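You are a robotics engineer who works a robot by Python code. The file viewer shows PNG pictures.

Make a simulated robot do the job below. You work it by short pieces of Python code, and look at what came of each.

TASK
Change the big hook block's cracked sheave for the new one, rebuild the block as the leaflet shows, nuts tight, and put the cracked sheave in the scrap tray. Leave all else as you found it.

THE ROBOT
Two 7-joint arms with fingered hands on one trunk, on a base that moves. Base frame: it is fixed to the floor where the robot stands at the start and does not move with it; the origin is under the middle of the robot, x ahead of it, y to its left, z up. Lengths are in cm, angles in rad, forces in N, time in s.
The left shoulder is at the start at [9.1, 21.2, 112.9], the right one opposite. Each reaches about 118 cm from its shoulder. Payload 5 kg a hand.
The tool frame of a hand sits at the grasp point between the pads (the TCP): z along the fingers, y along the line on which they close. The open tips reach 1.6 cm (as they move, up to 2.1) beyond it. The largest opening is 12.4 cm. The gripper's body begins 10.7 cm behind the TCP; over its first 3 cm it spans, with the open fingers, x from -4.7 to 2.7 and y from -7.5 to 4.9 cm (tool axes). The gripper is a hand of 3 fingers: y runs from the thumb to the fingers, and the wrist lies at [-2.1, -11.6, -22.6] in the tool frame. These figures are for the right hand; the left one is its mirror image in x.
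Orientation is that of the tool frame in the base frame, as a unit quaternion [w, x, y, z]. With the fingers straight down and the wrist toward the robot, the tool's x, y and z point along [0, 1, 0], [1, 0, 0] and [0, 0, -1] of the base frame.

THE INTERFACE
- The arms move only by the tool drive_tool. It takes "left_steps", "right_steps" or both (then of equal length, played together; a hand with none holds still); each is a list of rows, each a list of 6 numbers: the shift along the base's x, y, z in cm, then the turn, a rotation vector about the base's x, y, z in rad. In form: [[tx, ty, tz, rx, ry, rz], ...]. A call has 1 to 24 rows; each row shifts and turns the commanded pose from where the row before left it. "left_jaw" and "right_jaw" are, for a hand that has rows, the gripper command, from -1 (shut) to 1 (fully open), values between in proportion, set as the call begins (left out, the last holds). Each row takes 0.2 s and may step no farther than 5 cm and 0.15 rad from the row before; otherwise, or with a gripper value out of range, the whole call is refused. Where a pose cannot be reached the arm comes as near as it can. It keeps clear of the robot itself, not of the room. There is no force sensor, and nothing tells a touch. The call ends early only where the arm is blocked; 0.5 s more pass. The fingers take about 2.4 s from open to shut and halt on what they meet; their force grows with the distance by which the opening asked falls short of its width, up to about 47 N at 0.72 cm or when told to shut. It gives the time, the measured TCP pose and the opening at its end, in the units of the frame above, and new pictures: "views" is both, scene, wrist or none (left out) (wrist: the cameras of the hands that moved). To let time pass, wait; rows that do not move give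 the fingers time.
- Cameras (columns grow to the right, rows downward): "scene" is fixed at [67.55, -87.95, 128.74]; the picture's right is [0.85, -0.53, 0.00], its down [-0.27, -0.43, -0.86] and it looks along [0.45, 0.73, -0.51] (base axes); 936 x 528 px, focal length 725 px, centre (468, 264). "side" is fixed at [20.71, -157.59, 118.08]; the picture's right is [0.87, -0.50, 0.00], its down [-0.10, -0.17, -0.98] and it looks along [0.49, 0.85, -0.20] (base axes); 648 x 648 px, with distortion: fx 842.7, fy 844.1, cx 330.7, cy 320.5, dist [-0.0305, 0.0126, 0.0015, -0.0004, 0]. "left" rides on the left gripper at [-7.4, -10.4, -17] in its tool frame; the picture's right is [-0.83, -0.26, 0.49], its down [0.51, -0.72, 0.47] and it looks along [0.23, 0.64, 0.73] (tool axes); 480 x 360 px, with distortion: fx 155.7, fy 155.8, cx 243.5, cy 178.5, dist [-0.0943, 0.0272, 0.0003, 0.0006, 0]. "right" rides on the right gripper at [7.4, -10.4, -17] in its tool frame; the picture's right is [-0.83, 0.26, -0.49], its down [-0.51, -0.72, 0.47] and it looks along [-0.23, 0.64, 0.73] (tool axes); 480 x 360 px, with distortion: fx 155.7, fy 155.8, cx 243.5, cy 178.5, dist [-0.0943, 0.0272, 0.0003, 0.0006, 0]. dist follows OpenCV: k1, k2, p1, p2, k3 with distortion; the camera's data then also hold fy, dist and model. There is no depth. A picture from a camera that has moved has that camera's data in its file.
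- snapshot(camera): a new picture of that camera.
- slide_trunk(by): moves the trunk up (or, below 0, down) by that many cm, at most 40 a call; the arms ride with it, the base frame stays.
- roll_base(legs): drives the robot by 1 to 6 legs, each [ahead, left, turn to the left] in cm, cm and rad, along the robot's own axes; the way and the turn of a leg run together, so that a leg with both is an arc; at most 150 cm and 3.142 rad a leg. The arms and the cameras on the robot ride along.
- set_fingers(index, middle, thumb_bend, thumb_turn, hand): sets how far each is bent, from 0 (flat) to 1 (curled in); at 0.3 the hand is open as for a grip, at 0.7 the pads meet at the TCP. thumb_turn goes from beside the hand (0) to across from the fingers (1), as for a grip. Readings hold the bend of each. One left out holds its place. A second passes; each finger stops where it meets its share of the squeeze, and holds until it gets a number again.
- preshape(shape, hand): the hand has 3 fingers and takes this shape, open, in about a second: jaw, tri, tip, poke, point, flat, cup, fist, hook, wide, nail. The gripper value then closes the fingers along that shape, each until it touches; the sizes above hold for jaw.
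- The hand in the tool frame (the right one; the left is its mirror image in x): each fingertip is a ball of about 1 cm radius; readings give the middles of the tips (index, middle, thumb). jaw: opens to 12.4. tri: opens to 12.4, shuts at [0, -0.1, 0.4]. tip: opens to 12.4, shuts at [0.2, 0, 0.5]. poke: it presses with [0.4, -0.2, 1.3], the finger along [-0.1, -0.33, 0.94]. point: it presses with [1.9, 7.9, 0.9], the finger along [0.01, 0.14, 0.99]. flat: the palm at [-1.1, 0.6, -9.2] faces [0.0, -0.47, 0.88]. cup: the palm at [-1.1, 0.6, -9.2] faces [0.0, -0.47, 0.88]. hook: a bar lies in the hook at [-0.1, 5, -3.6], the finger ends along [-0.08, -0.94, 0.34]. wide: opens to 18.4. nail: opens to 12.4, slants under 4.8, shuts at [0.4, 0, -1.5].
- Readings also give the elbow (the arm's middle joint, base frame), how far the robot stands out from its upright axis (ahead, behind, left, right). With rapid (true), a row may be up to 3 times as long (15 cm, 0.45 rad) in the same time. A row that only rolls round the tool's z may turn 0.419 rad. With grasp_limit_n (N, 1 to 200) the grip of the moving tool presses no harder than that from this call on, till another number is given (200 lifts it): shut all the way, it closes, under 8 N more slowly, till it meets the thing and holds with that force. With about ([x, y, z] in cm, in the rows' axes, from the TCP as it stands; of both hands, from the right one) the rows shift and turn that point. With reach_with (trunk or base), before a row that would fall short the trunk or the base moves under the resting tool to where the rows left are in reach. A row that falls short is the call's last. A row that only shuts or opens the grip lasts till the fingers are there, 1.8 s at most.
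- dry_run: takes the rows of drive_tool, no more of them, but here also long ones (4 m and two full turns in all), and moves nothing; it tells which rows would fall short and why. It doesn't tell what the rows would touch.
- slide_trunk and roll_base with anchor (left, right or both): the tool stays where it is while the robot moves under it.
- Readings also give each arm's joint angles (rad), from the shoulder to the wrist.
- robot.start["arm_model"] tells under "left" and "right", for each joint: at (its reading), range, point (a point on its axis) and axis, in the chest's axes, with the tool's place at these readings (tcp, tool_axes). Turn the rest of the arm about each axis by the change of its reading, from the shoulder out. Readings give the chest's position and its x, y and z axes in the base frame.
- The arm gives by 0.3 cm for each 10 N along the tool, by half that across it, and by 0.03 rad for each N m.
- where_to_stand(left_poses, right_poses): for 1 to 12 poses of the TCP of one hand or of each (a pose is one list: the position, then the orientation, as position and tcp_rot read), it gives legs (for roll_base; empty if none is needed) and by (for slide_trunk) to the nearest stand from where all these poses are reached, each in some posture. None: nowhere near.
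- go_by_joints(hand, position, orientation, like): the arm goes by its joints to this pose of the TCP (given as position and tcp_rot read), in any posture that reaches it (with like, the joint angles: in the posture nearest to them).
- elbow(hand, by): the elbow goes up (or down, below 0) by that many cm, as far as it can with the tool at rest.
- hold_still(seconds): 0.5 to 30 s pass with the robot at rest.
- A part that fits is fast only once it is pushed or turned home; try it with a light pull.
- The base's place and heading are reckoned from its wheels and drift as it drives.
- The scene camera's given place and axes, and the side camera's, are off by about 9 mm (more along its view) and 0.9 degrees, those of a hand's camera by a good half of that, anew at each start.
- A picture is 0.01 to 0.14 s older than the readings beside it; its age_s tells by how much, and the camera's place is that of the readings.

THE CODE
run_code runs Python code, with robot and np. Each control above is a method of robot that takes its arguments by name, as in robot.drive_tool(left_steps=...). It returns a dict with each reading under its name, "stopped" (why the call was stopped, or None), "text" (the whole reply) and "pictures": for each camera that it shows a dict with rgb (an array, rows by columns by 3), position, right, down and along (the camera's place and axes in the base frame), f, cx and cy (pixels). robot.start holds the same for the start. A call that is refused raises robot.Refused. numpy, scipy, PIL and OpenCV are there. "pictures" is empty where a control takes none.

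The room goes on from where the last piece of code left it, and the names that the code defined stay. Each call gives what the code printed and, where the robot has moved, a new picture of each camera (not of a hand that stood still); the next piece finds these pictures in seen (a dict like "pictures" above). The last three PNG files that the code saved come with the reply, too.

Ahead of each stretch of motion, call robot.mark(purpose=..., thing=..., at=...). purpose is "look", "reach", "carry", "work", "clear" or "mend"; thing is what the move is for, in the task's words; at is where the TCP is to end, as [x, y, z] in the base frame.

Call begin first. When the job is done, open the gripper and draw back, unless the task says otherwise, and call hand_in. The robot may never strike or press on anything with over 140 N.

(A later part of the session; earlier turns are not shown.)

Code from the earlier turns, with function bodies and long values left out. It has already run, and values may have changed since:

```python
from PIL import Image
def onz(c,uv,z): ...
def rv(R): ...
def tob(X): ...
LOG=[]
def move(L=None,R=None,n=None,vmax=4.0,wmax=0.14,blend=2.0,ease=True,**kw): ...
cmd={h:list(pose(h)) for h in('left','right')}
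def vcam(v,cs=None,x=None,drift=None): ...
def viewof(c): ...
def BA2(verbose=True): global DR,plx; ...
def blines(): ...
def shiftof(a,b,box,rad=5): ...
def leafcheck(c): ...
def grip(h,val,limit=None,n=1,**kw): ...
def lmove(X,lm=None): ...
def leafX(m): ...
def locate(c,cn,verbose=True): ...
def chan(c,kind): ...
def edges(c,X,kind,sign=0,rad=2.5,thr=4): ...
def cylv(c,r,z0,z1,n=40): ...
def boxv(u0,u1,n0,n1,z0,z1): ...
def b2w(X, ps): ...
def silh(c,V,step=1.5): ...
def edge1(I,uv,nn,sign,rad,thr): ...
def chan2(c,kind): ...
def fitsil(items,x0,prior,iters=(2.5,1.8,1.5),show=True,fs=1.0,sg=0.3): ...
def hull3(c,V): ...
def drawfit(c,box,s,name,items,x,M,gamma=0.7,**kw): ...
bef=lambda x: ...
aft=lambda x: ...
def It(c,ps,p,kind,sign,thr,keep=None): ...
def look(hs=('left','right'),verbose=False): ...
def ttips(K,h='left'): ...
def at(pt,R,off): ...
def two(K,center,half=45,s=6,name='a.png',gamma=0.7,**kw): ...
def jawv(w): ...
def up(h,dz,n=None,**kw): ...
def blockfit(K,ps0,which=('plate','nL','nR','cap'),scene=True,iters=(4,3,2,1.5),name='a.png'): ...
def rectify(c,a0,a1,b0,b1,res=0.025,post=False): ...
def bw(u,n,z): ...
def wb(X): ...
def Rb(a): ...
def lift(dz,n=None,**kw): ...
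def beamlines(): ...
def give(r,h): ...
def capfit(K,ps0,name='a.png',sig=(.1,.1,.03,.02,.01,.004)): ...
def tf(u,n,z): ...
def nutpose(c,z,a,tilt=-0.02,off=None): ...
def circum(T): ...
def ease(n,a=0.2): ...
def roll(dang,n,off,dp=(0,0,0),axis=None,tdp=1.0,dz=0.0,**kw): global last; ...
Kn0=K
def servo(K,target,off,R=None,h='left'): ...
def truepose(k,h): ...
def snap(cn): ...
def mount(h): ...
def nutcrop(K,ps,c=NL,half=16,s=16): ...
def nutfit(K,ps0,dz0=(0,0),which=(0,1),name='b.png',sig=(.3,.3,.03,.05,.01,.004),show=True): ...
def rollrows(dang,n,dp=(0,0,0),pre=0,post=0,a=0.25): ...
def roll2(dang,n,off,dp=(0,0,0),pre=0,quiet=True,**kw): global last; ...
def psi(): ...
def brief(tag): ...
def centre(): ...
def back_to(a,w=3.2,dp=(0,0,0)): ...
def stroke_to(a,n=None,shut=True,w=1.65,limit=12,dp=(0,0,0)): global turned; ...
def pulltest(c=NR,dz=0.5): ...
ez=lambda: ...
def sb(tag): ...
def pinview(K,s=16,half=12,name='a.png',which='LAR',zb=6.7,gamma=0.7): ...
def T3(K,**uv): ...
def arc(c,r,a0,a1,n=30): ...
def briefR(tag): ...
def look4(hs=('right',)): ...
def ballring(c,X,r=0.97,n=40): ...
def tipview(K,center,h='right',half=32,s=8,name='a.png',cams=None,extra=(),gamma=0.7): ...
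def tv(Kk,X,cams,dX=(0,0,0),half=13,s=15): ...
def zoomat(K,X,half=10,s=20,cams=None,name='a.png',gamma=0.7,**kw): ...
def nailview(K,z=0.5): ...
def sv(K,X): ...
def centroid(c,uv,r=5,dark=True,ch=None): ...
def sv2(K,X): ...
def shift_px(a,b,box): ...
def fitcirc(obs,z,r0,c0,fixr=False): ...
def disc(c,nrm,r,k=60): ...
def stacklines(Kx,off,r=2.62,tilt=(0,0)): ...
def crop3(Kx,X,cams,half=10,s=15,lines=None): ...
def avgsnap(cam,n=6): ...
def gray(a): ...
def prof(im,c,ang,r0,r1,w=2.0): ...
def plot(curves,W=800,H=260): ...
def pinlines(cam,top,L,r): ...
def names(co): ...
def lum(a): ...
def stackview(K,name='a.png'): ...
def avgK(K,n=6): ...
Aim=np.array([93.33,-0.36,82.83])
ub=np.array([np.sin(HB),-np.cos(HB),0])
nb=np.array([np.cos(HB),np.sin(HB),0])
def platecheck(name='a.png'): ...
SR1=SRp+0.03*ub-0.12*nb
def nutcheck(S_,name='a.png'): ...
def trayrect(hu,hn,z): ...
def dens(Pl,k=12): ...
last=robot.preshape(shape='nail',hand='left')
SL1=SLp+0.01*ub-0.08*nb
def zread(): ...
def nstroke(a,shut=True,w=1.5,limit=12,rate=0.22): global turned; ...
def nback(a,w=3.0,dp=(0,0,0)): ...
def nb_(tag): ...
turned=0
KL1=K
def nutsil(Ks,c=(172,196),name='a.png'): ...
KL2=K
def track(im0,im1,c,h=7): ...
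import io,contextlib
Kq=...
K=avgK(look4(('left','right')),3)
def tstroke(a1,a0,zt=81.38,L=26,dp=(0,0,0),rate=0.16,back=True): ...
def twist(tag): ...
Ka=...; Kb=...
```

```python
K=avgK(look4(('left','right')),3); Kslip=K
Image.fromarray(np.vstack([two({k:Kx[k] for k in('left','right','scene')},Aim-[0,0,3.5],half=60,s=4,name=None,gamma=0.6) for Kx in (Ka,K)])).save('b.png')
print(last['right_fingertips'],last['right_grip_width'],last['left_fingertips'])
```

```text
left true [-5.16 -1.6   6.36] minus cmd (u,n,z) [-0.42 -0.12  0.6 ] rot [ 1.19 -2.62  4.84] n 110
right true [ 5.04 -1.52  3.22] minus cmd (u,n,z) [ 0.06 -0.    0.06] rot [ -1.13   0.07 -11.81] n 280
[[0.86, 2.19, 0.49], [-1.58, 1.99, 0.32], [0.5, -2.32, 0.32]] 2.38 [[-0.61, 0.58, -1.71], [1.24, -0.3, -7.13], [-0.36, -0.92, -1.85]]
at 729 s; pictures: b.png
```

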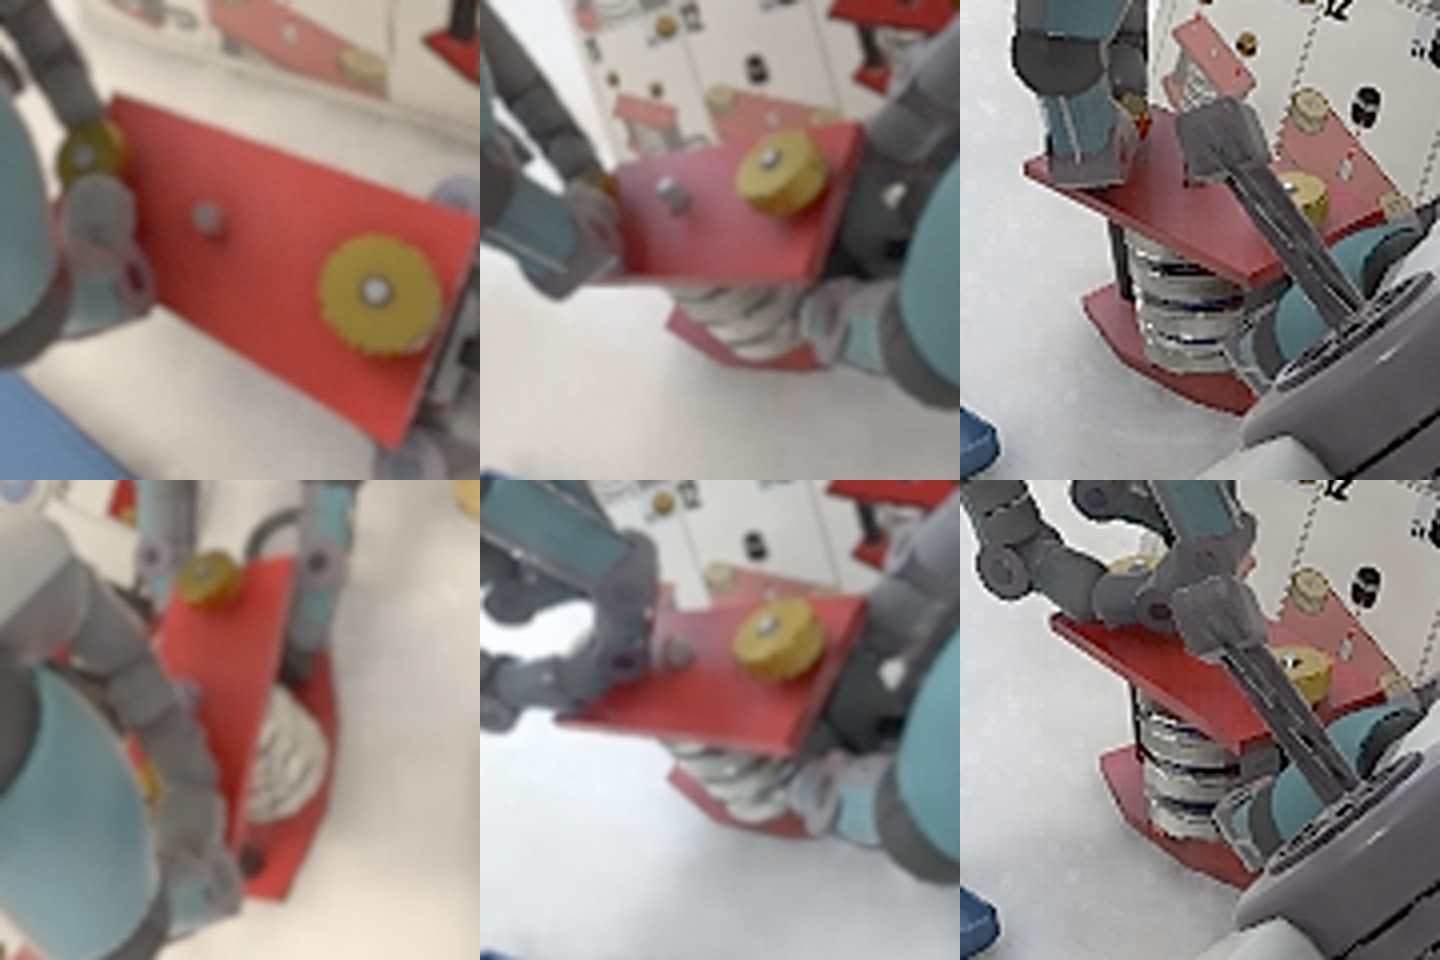

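```python
robot.mark(purpose='mend',thing='second nut (pinch slid off)',at=[float(v) for v in cmd['left'][0]+[0,0,0.3]])
move(L=[(cmd['left'][0]+[0,0,0.3],cmd['left'][1])],n=5,lj=jawv(3.3),quiet=True); nb_('open')
K=avgK(look4(('left','right')),3); Kop=K
Image.fromarray(np.vstack([two({k:Kx[k] for k in('left','right','scene')},Aim-[0,0,3.5],half=60,s=4,name=None,gamma=0.6) for Kx in (Ka,K)])).save('b.png')
zoomat(K,[SL1,SR1],half=14,s=14,cams=['left','right','scene'],name='a.png')
print(last['right_fingertips'],last['right_grip_width'])
```

```text
open t 731.1 w 3.35 z 81.76 err [-0.09  0.51  0.56] tips [-0.44, 2.77, -1.5] [-0.33, -2.76, -1.69] q6 -0.538 elb 120.64 Rw 2.35 None
left true [-5.18 -1.39  6.71] minus cmd (u,n,z) [-0.44  0.09  0.66] rot [ 0.37 -2.8   5.86] n 107
right true [ 5.11 -1.58  3.24] minus cmd (u,n,z) [ 0.13 -0.06  0.08] rot [-1.91  1.22 -3.88] n 272
[[0.91, 2.09, 0.51], [-1.59, 2.18, 0.35], [0.17, -2.34, 0.22]] 2.35
at 731 s; pictures: scene, left, side, b.png, a.png
```

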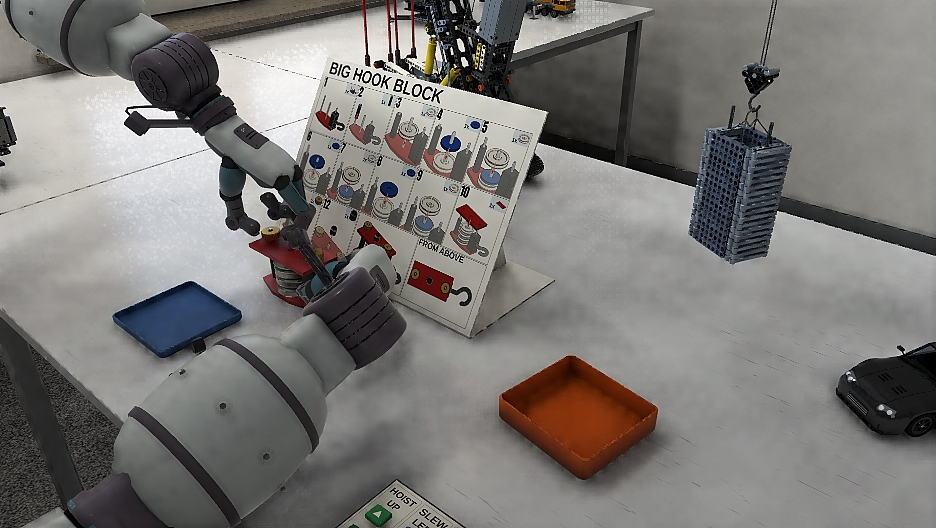

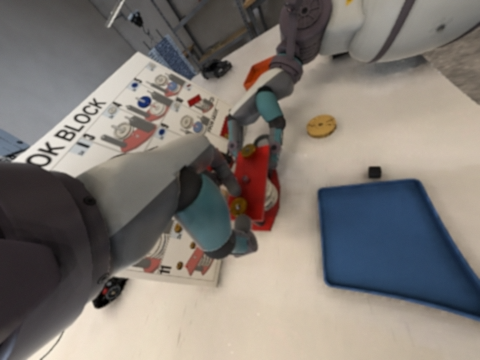

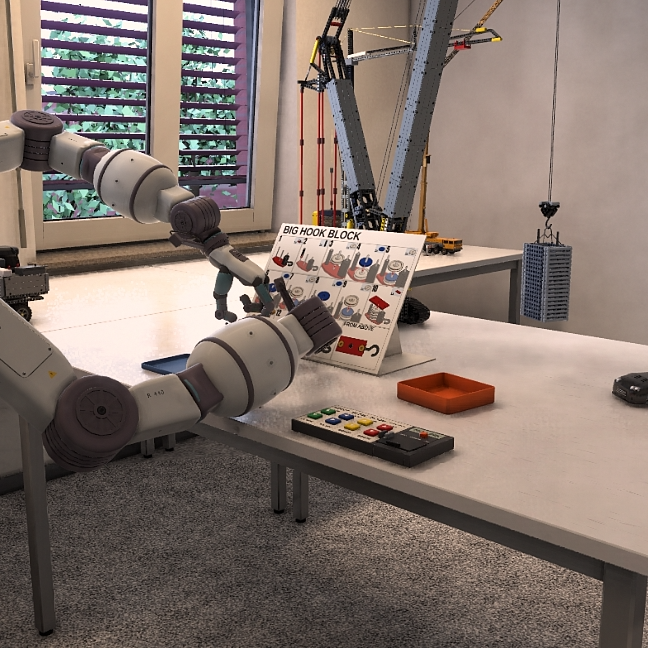

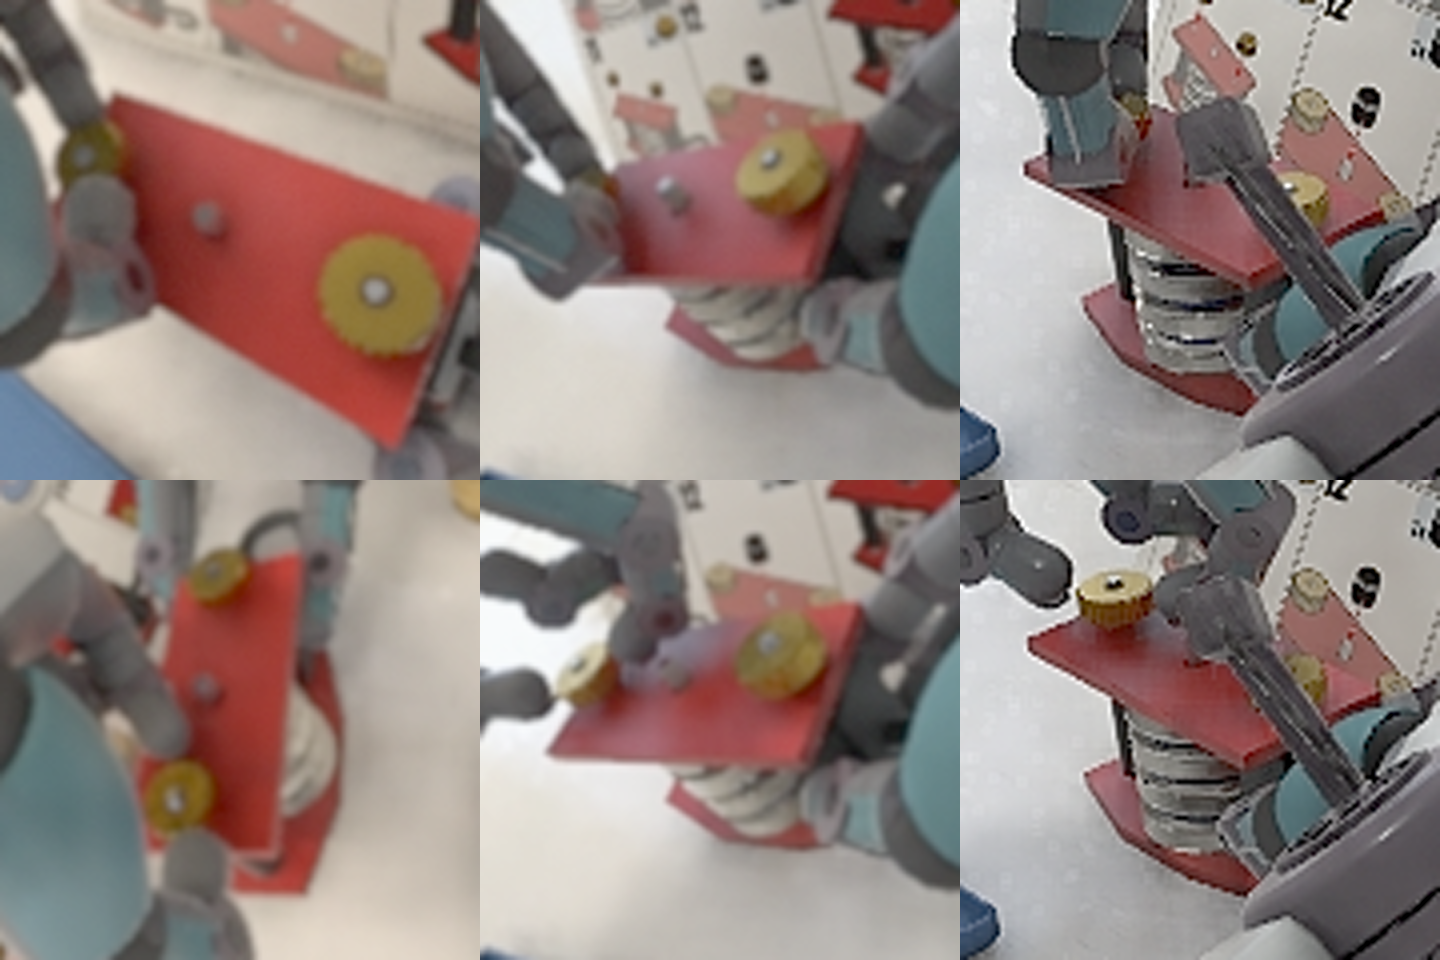

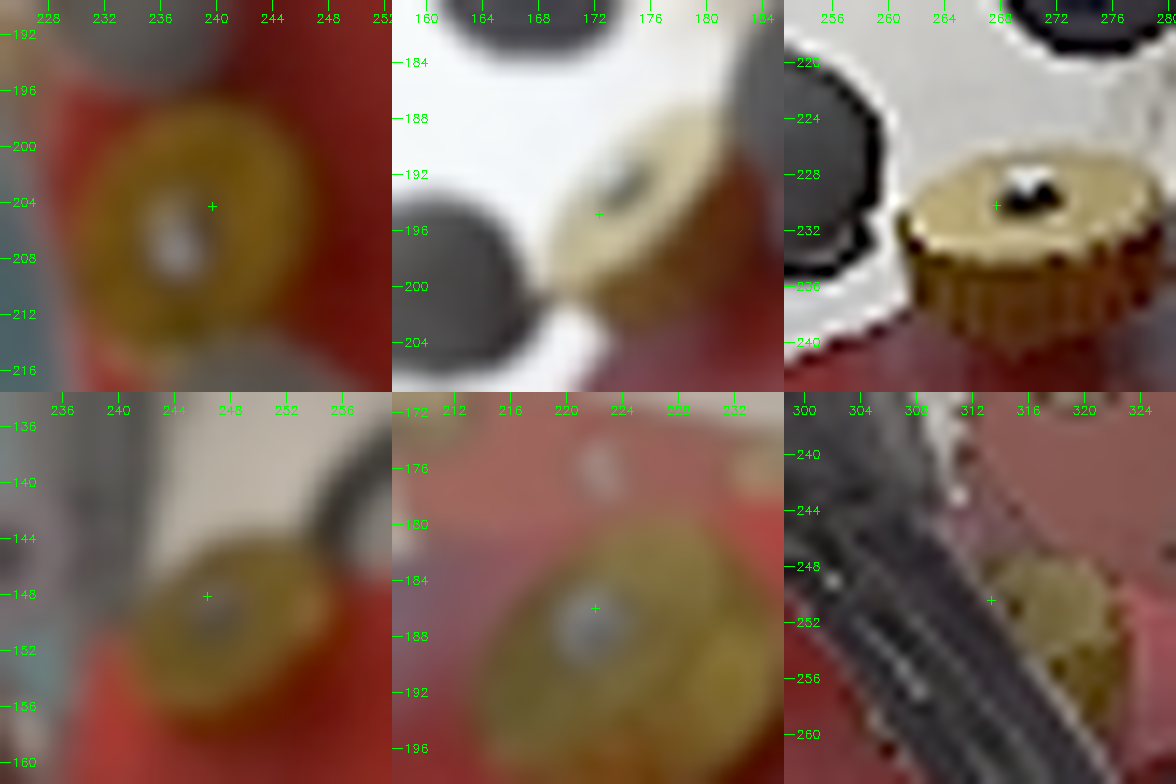

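```python
Hn=T3(K,left=(237.4,206.2),right=(174.3,193.0),scene=(270.0,229.6)); p,R=K['left']['tp']; t_=R.T@(Hn-p); print('tool',t_,(Hn-SL1)@np.c_[ub,nb,[0,0,1]])
HnR=T3(K,left=(246.9,149.4),right=(221.9,187.4),scene=(313.3,251.0)); d=HnR-Hn; print('heading',np.arctan2(d[0],-d[1]),np.linalg.norm(d[:2]),d[2])
# where the nut sat in the hand at other turn angles
for nm,Kx,uv in(('psi0.9',Ka,(237.8,205.5)),):
    p,R=Kx['left']['tp']; X=onz(Kx['left'],uv,Hn[2]); print(nm,R.T@(X-p),tob(p)-tob(cmd['left'][0]))
zoomat(Ka,[Hn],half=12,s=16,cams=['left'],name='a.png')
for r,c in LOG[-9:]:
    y=c['left'][1][:,1]; print(r['t'],round(np.arctan2(y[1],y[0])-0.283,2),r['left_grip_width'],np.round((np.array(r['left_position'])-c['left'][0])@np.c_[ub,nb,[0,0,1]],2))
```

```text
[92.11  4.18 83.16] blk [-5.04 -0.46  7.99] [[-0.3, -0.1], [-0.1, 0.1], [-0.0, 0.1]]
tool [-0.17 -0.02 -1.3 ] [-0.14  0.48 -0.17]
[94.89 -5.02 83.19] blk [ 4.56 -0.36  8.1 ] [[-0.1, -0.0], [0.2, -0.3], [-0.4, 0.3]]
heading 0.29400221427789525 9.605487849963394 0.036497267867247274
psi0.9 [-0.42 -0.18 -1.58] [-0.58 -0.65  0.37]
710.4 -0.75 1.86 [-0.32  0.02  0.65]
712.1 -1.1 1.45 [-0.26 -0.18  0.72]
715.9 0.9 3.13 [-0.39 -0.06  0.54]
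717.5 0.9 2.02 [-0.4  -0.09  0.58]
720.4 -1.1 1.96 [-0.45 -0.02  0.52]
724.5 0.9 3.03 [-0.46 -0.18  0.48]
726.2 0.9 1.99 [-0.35  0.02  0.66]
729.3 -1.1 0.02 [-0.4  -0.16  0.53]
731.1 -1.1 3.35 [-0.51  0.09  0.56]
at 731 s; pictures: a.png
```

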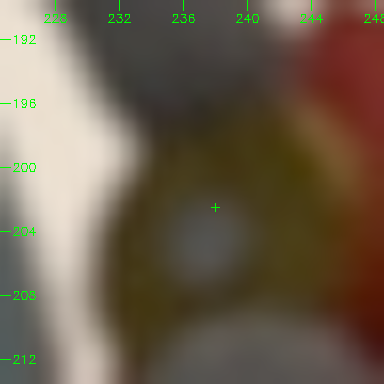

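```python
robot.mark(purpose='work',thing='second nut (tighten)',at=[float(v) for v in cmd['left'][0]-[0,0,0.4]])
dp=cmd['left'][1]@np.array([-0.17+0.41,-0.02+0.08,0]); dp[2]=-0.15
nback(0.45,dp=dp); nb_('back')
K=avgK(look4(('left','right')),3); Kb0=K
p,R=K['left']['tp']; print('nut in tool',R.T@(Hn-p))
zoomat(K,[Hn],half=16,s=14,cams=['left','right','scene'],name='a.png')
```

```text
back t 733.4 w 2.99 z 81.58 err [-0.17  0.47  0.53] tips [-0.51, 2.55, -1.55] [-0.34, -2.52, -1.77] q6 -1.573 elb 116.75 Rw 2.46 None
left true [-5.48 -1.78  6.57] minus cmd (u,n,z) [-0.4  -0.02  0.67] rot [-0.67 -4.13  8.79] n 247
right true [ 5.18 -1.56  3.27] minus cmd (u,n,z) [ 0.2  -0.04  0.11] rot [-1.01  1.47 -5.97] n 281
nut in tool [-0.41  0.06 -1.43]
at 733 s; pictures: scene, left, side, a.png
```

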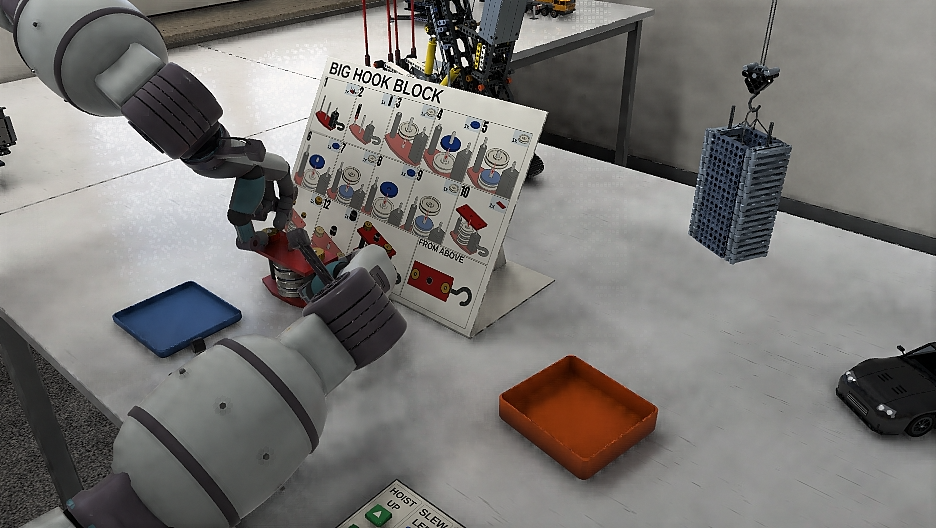

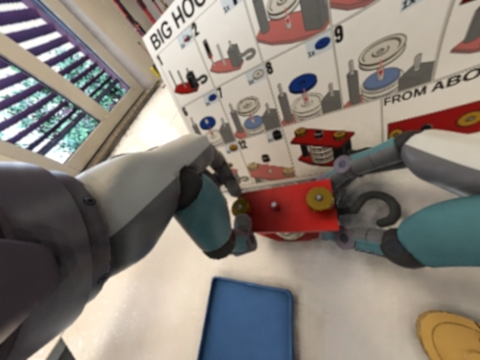

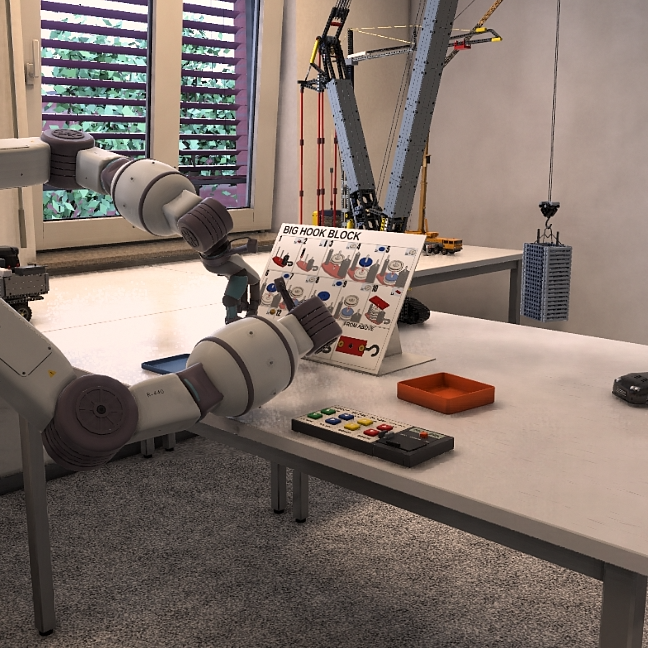

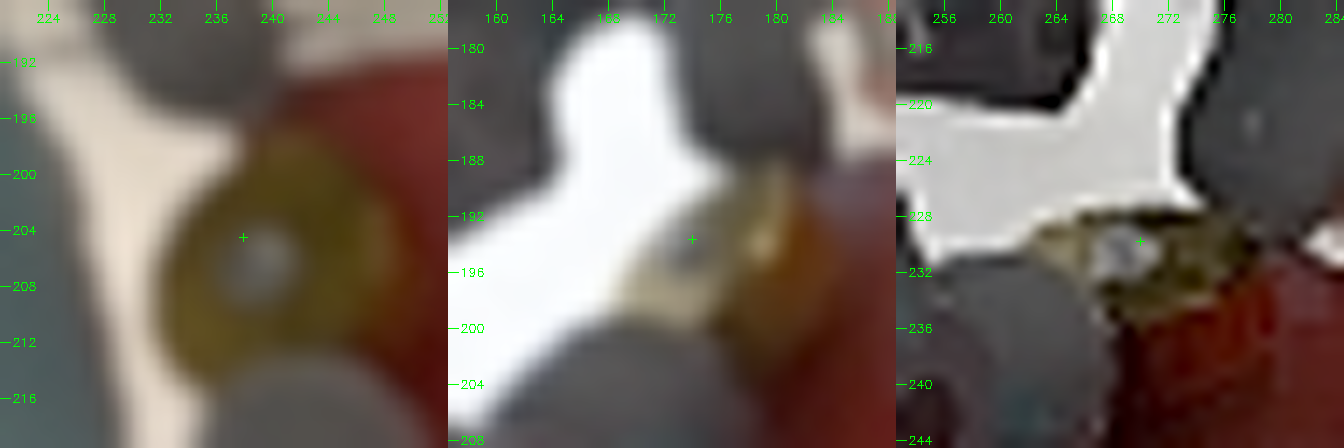

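```python
X=onz(K['left'],(239.0,206.3),83.16); print(R.T@(X-p))
move(L=[(cmd['left'][0]+[0,0,-0.3],cmd['left'][1])],n=3,lj=jawv(1.35),grasp_limit_n=30,quiet=True)
if last['left_grip_width']>2.15: grip('left',jawv(1.35),limit=30,quiet=True)
Ks=[twist('gripped')]
for a in (0.05,-0.35):
    r=nstroke(a,shut=False,rate=0.11); Ks.append(twist('turned'))
    if r['stopped'] or not 1.6<r['left_grip_width']<2.4: break
Image.fromarray(np.vstack([two({k:Kx[k] for k in('left','right','scene')},Hn-[0,0,0.4],half=18,s=13,name=None,gamma=0.6) for Kx in Ks])).save('a.png')
```

```text
[-0.49 -0.28 -1.44]
gripped turns -4.29 w 1.9 z 81.55 tips [-0.41, 1.73, -1.5] [-0.29, -2.17, -1.67] | Lrot [ 4. -5.  8.] Rrot [ 0.8 -2.9 -6.1] Rpos [ 0.13 -0.08  0.14] | base corner [ 2. -1.] plate corner [5.   0.88] None
turned turns -4.35 w 1.82 z 81.43 tips [-0.56, 1.76, -1.49] [-0.49, -2.09, -1.75] | Lrot [ 7. -7.  9.] Rrot [ 1.3 -3.5 -6.2] Rpos [ 0.22 -0.09  0.15] | base corner [ 2.62 -0.88] plate corner [5.   0.88] None
turned turns -4.42 w 1.87 z 81.41 tips [-0.51, 1.79, -1.52] [-0.5, -2.16, -1.68] | Lrot [ 1. -7. 12.] Rrot [ 1.1 -4.8 -6.2] Rpos [ 0.19 -0.11  0.14] | base corner [ 2.88 -1.12] plate corner [ 2.75 -1.  ] None
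at 738 s; pictures: scene, left, side, a.png
```

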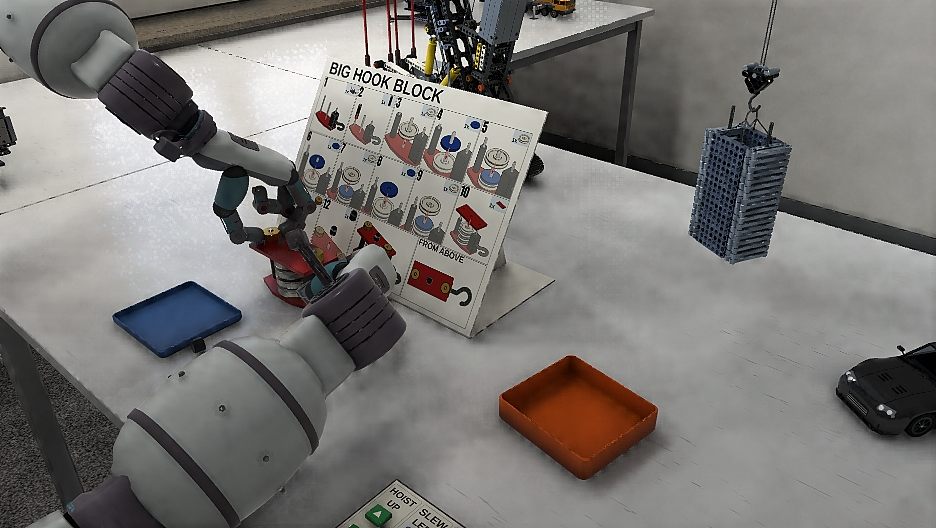

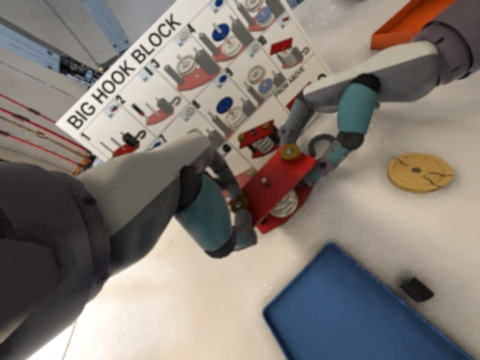

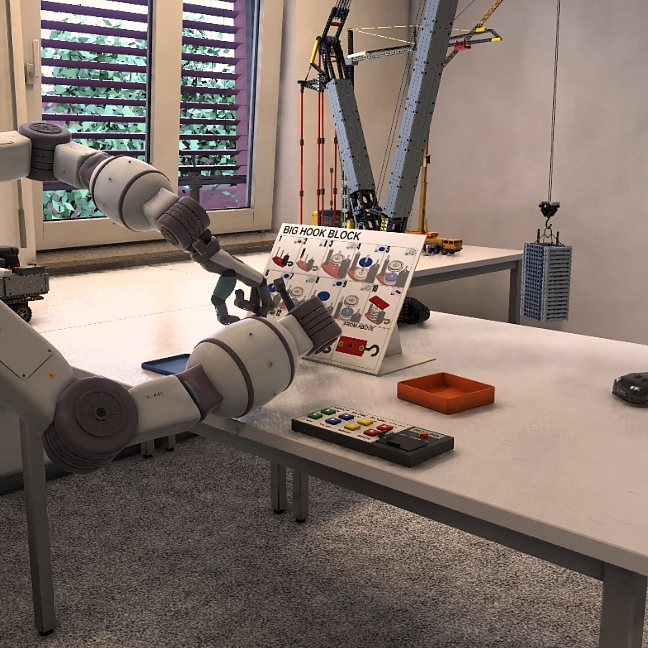

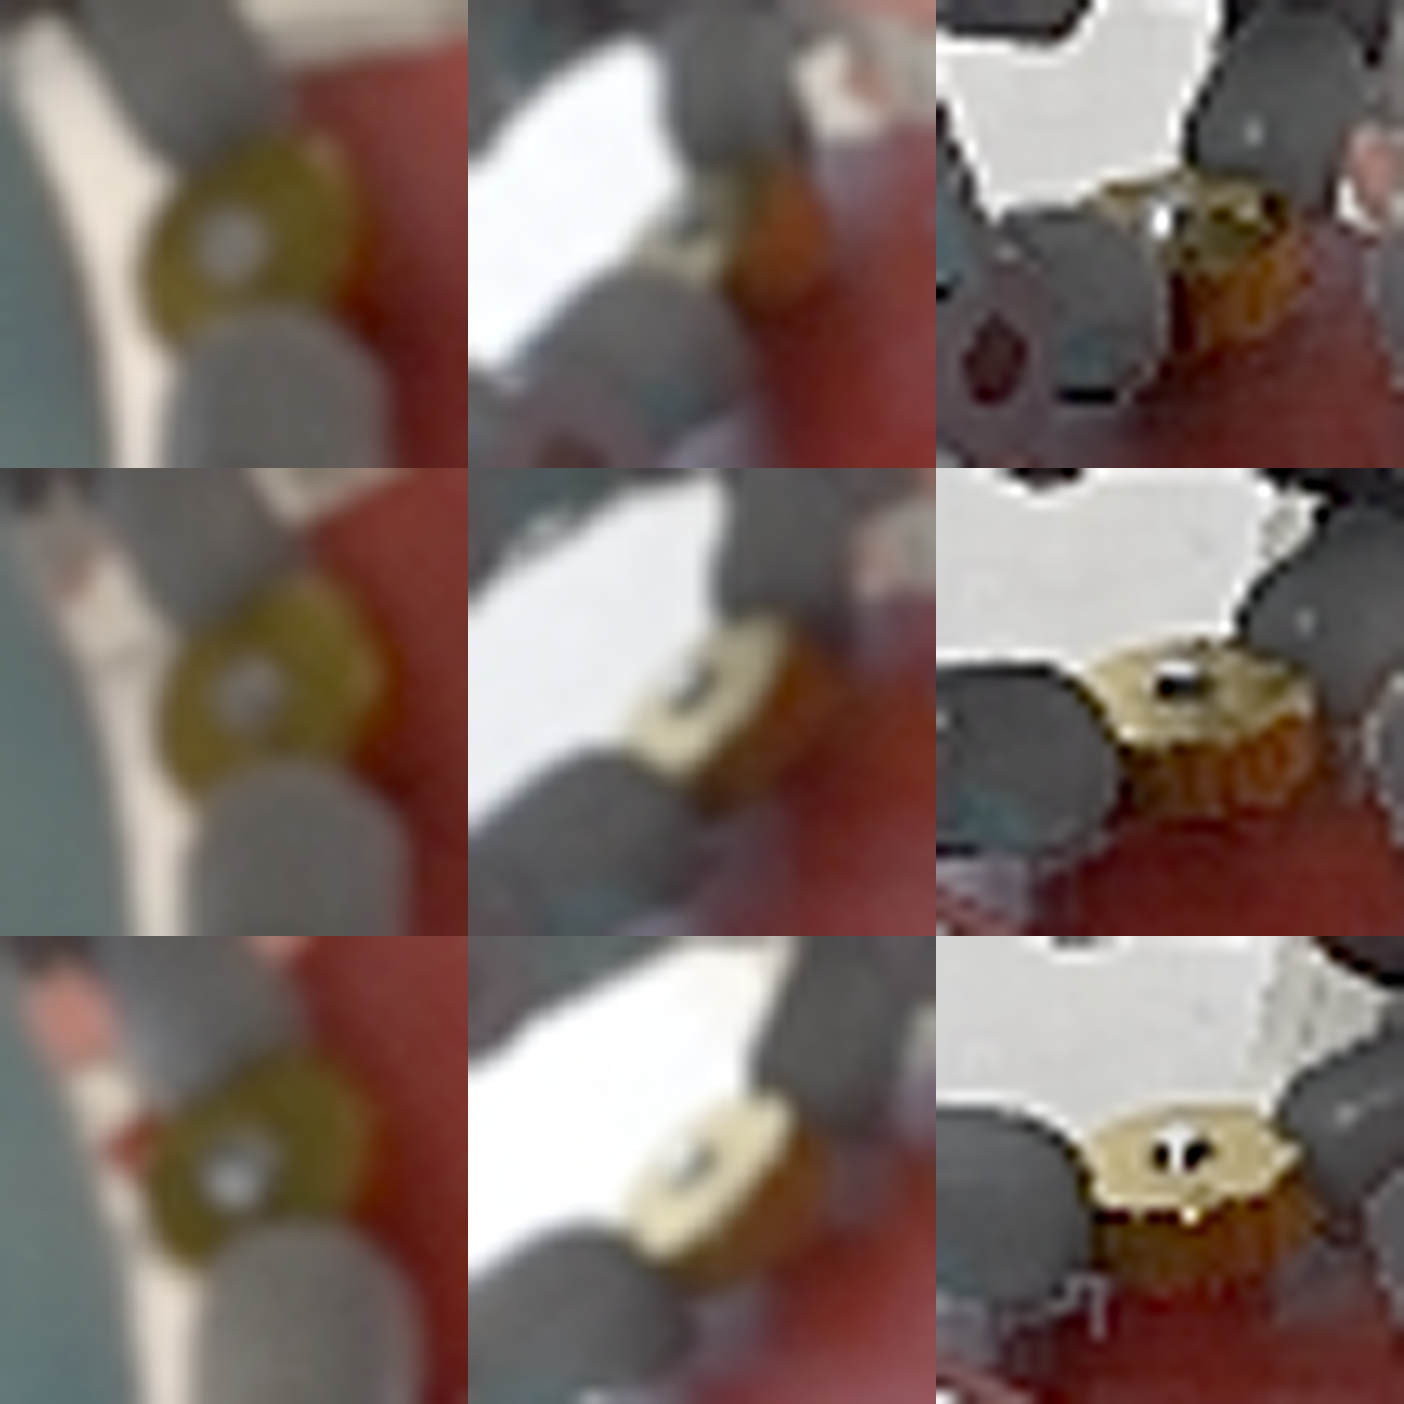

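```python
nback(0.45,dp=(0,0,0.1)); nb_('back')
K=avgK(look4(('left','right')),2)
p,R=K['left']['tp']
zoomat(K,[Hn],half=16,s=14,cams=['left','right','scene'],name='b.png'); print('nut in tool',R.T@(Hn-p))
move(L=[(cmd['left'][0]+[0,0,-0.2],cmd['left'][1])],n=3,lj=jawv(1.3),grasp_limit_n=34,quiet=True)
if last['left_grip_width']>2.15: grip('left',jawv(1.3),limit=34,quiet=True)
Ks2=[twist('gripped')]
for a in (0.05,-0.35):
    r=nstroke(a,shut=False,rate=0.11); Ks2.append(twist('turned'))
    if r['stopped'] or not 1.6<r['left_grip_width']<2.4: break
Image.fromarray(np.vstack([two({k:Kx[k] for k in('left','right','scene')},Hn-[0,0,0.4],half=18,s=13,name=None,gamma=0.6) for Kx in Ks2])).save('a.png')
```

```text
back t 740.5 w 3.04 z 81.46 err [-0.1   0.49  0.61] tips [-0.44, 2.55, -1.42] [-0.25, -2.65, -1.72] q6 -1.569 elb 116.75 Rw 2.35 None
left true [-5.53 -1.72  6.33] minus cmd (u,n,z) [-0.45  0.03  0.63] rot [6.62 1.29 6.88] n 218
right true [ 5.12 -1.6   3.28] minus cmd (u,n,z) [ 0.14 -0.08  0.12] rot [ 1.71 -4.93 -2.92] n 277
nut in tool [-0.42 -0.01 -1.68]
gripped turns -4.42 w 0.4 z 81.28 tips [-0.92, 0.52, -1.87] [-0.45, -0.97, -2.0] | Lrot [11.  3.  4.] Rrot [ 4.8 -6.8  2.3] Rpos [-0.55 -0.1   0.16] | base corner [-3.88 -2.75] plate corner [-4.25 -3.12] None
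turned turns -4.48 w 0.18 z 81.4 tips [-0.6, 1.0, -1.43] [-0.63, -1.51, -1.51] | Lrot [ 2. -4.  7.] Rrot [ 3.6 -4.5  1.1] Rpos [-0.48 -0.13  0.18] | base corner [-3.5  -2.38] plate corner [-2.38 -2.12] None
at 744 s; pictures: scene, right, left, side, b.png, a.png
```

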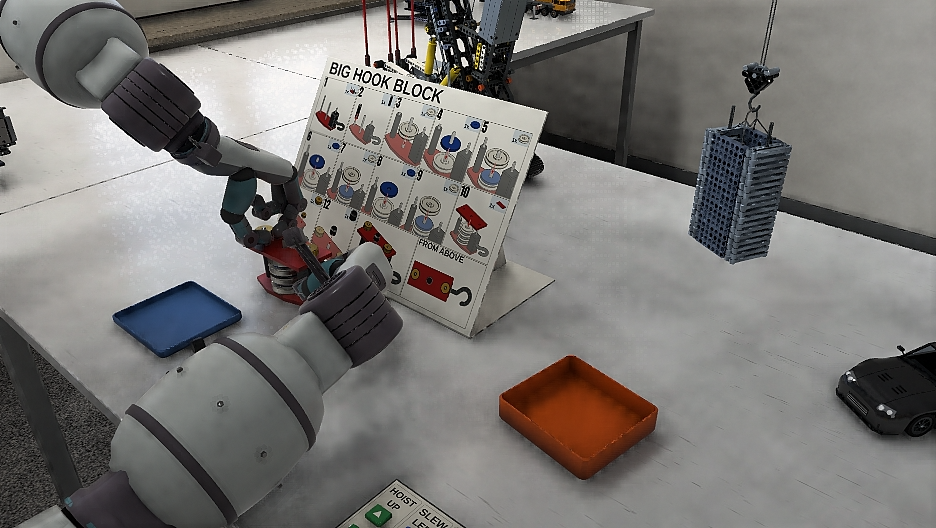

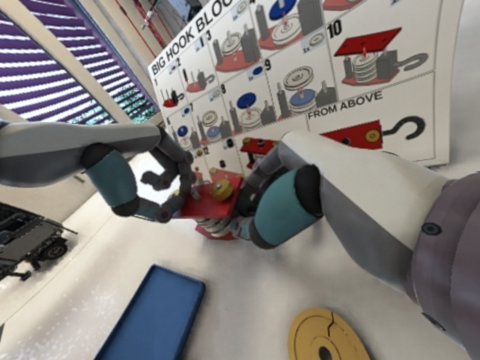

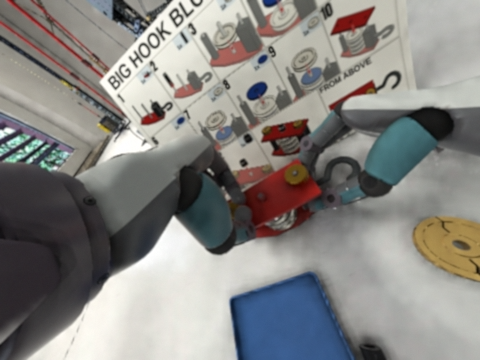

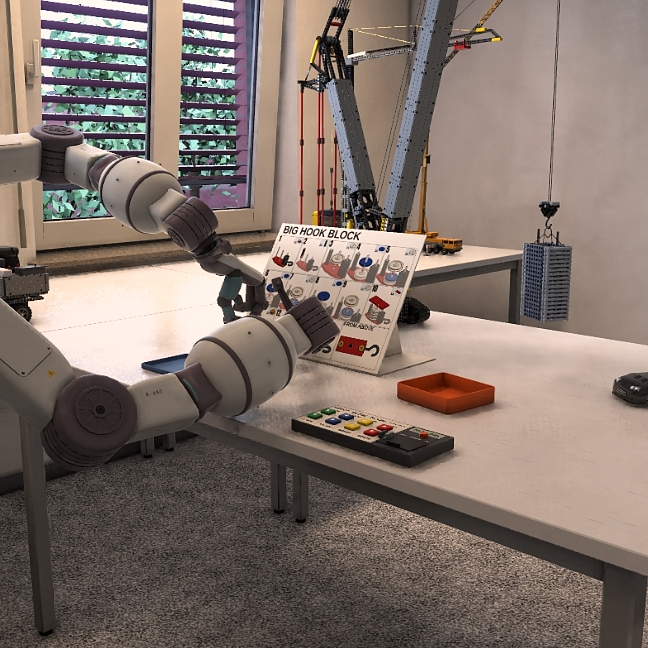

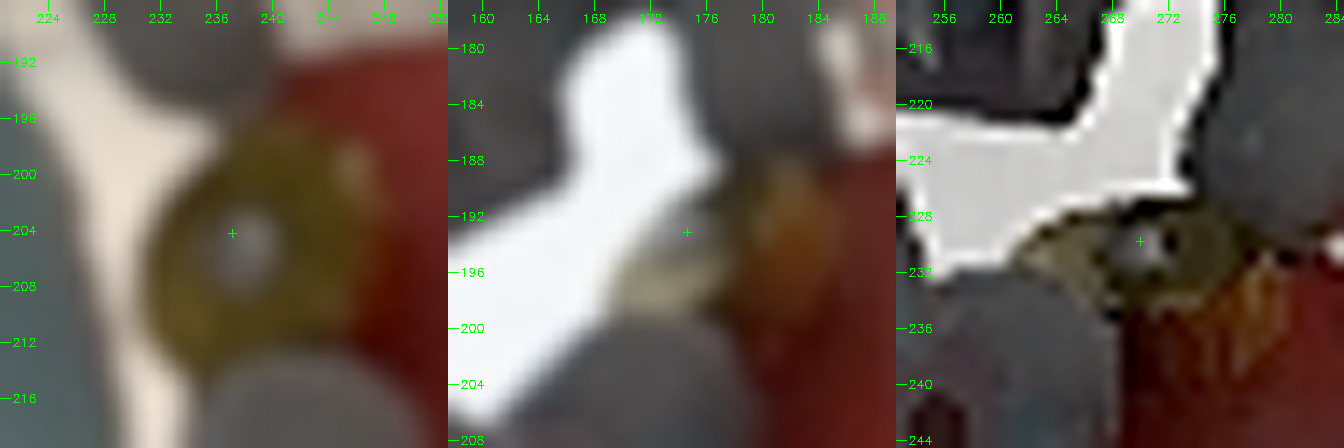

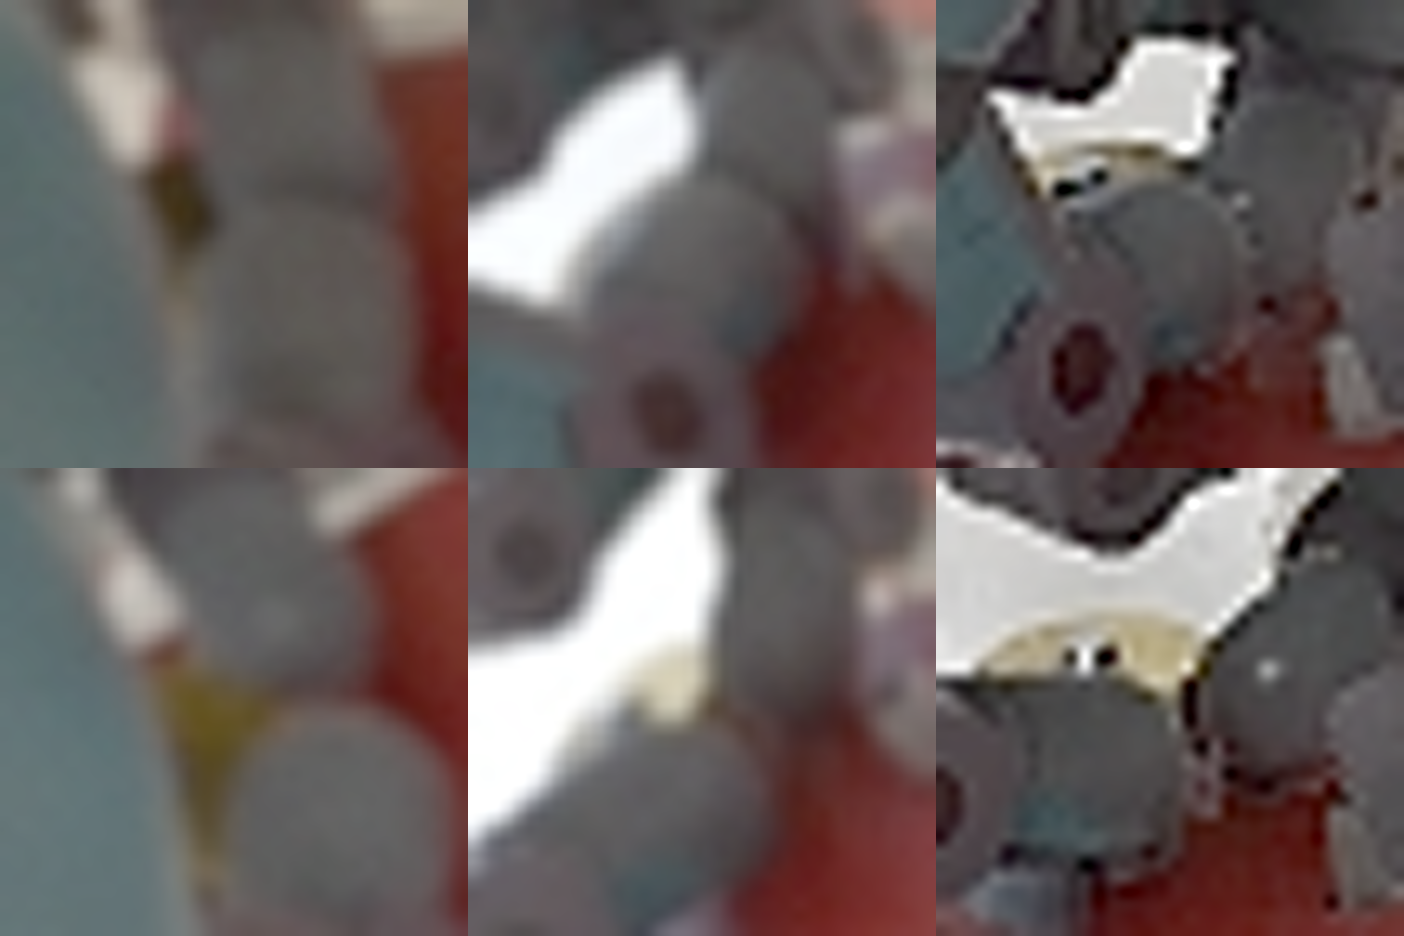

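```python
robot.mark(purpose='mend',thing='second nut (pinch slid off)',at=[float(v) for v in cmd['left'][0]+[0,0,0.25]])
move(L=[(cmd['left'][0]+[0,0,0.25],cmd['left'][1])],n=5,lj=jawv(3.3),grasp_limit_n=26,quiet=True); nb_('open')
K=avgK(look4(('left','right')),3); Kop2=K
Image.fromarray(np.vstack([two({k:Kx[k] for k in('left','right','scene')},Aim-[0,0,3.5],half=60,s=4,name=None,gamma=0.6) for Kx in (Kb0,K)])).save('b.png')
zoomat(K,[Hn,HnR],half=14,s=14,cams=['left','right','scene'],name='a.png')
print(last['right_fingertips'],last['right_grip_width'])
```

```text
open t 746.0 w 3.2 z 81.44 err [-0.23  0.46  0.54] tips [-0.32, 2.41, -1.49] [-0.27, -2.58, -1.72] q6 -1.325 elb 117.45 Rw 2.27 None
left true [-5.5  -1.62  6.39] minus cmd (u,n,z) [-0.41 -0.03  0.64] rot [ 3.56 -5.32  6.41] n 294
right true [ 5.13 -1.57  3.2 ] minus cmd (u,n,z) [ 0.15 -0.05  0.04] rot [ 0.4  -2.12 -2.57] n 275
[[0.83, 2.12, 0.44], [-1.52, 2.15, 0.55], [0.2, -2.27, 0.37]] 2.27
at 746 s; pictures: scene, right, left, side, b.png, a.png
```

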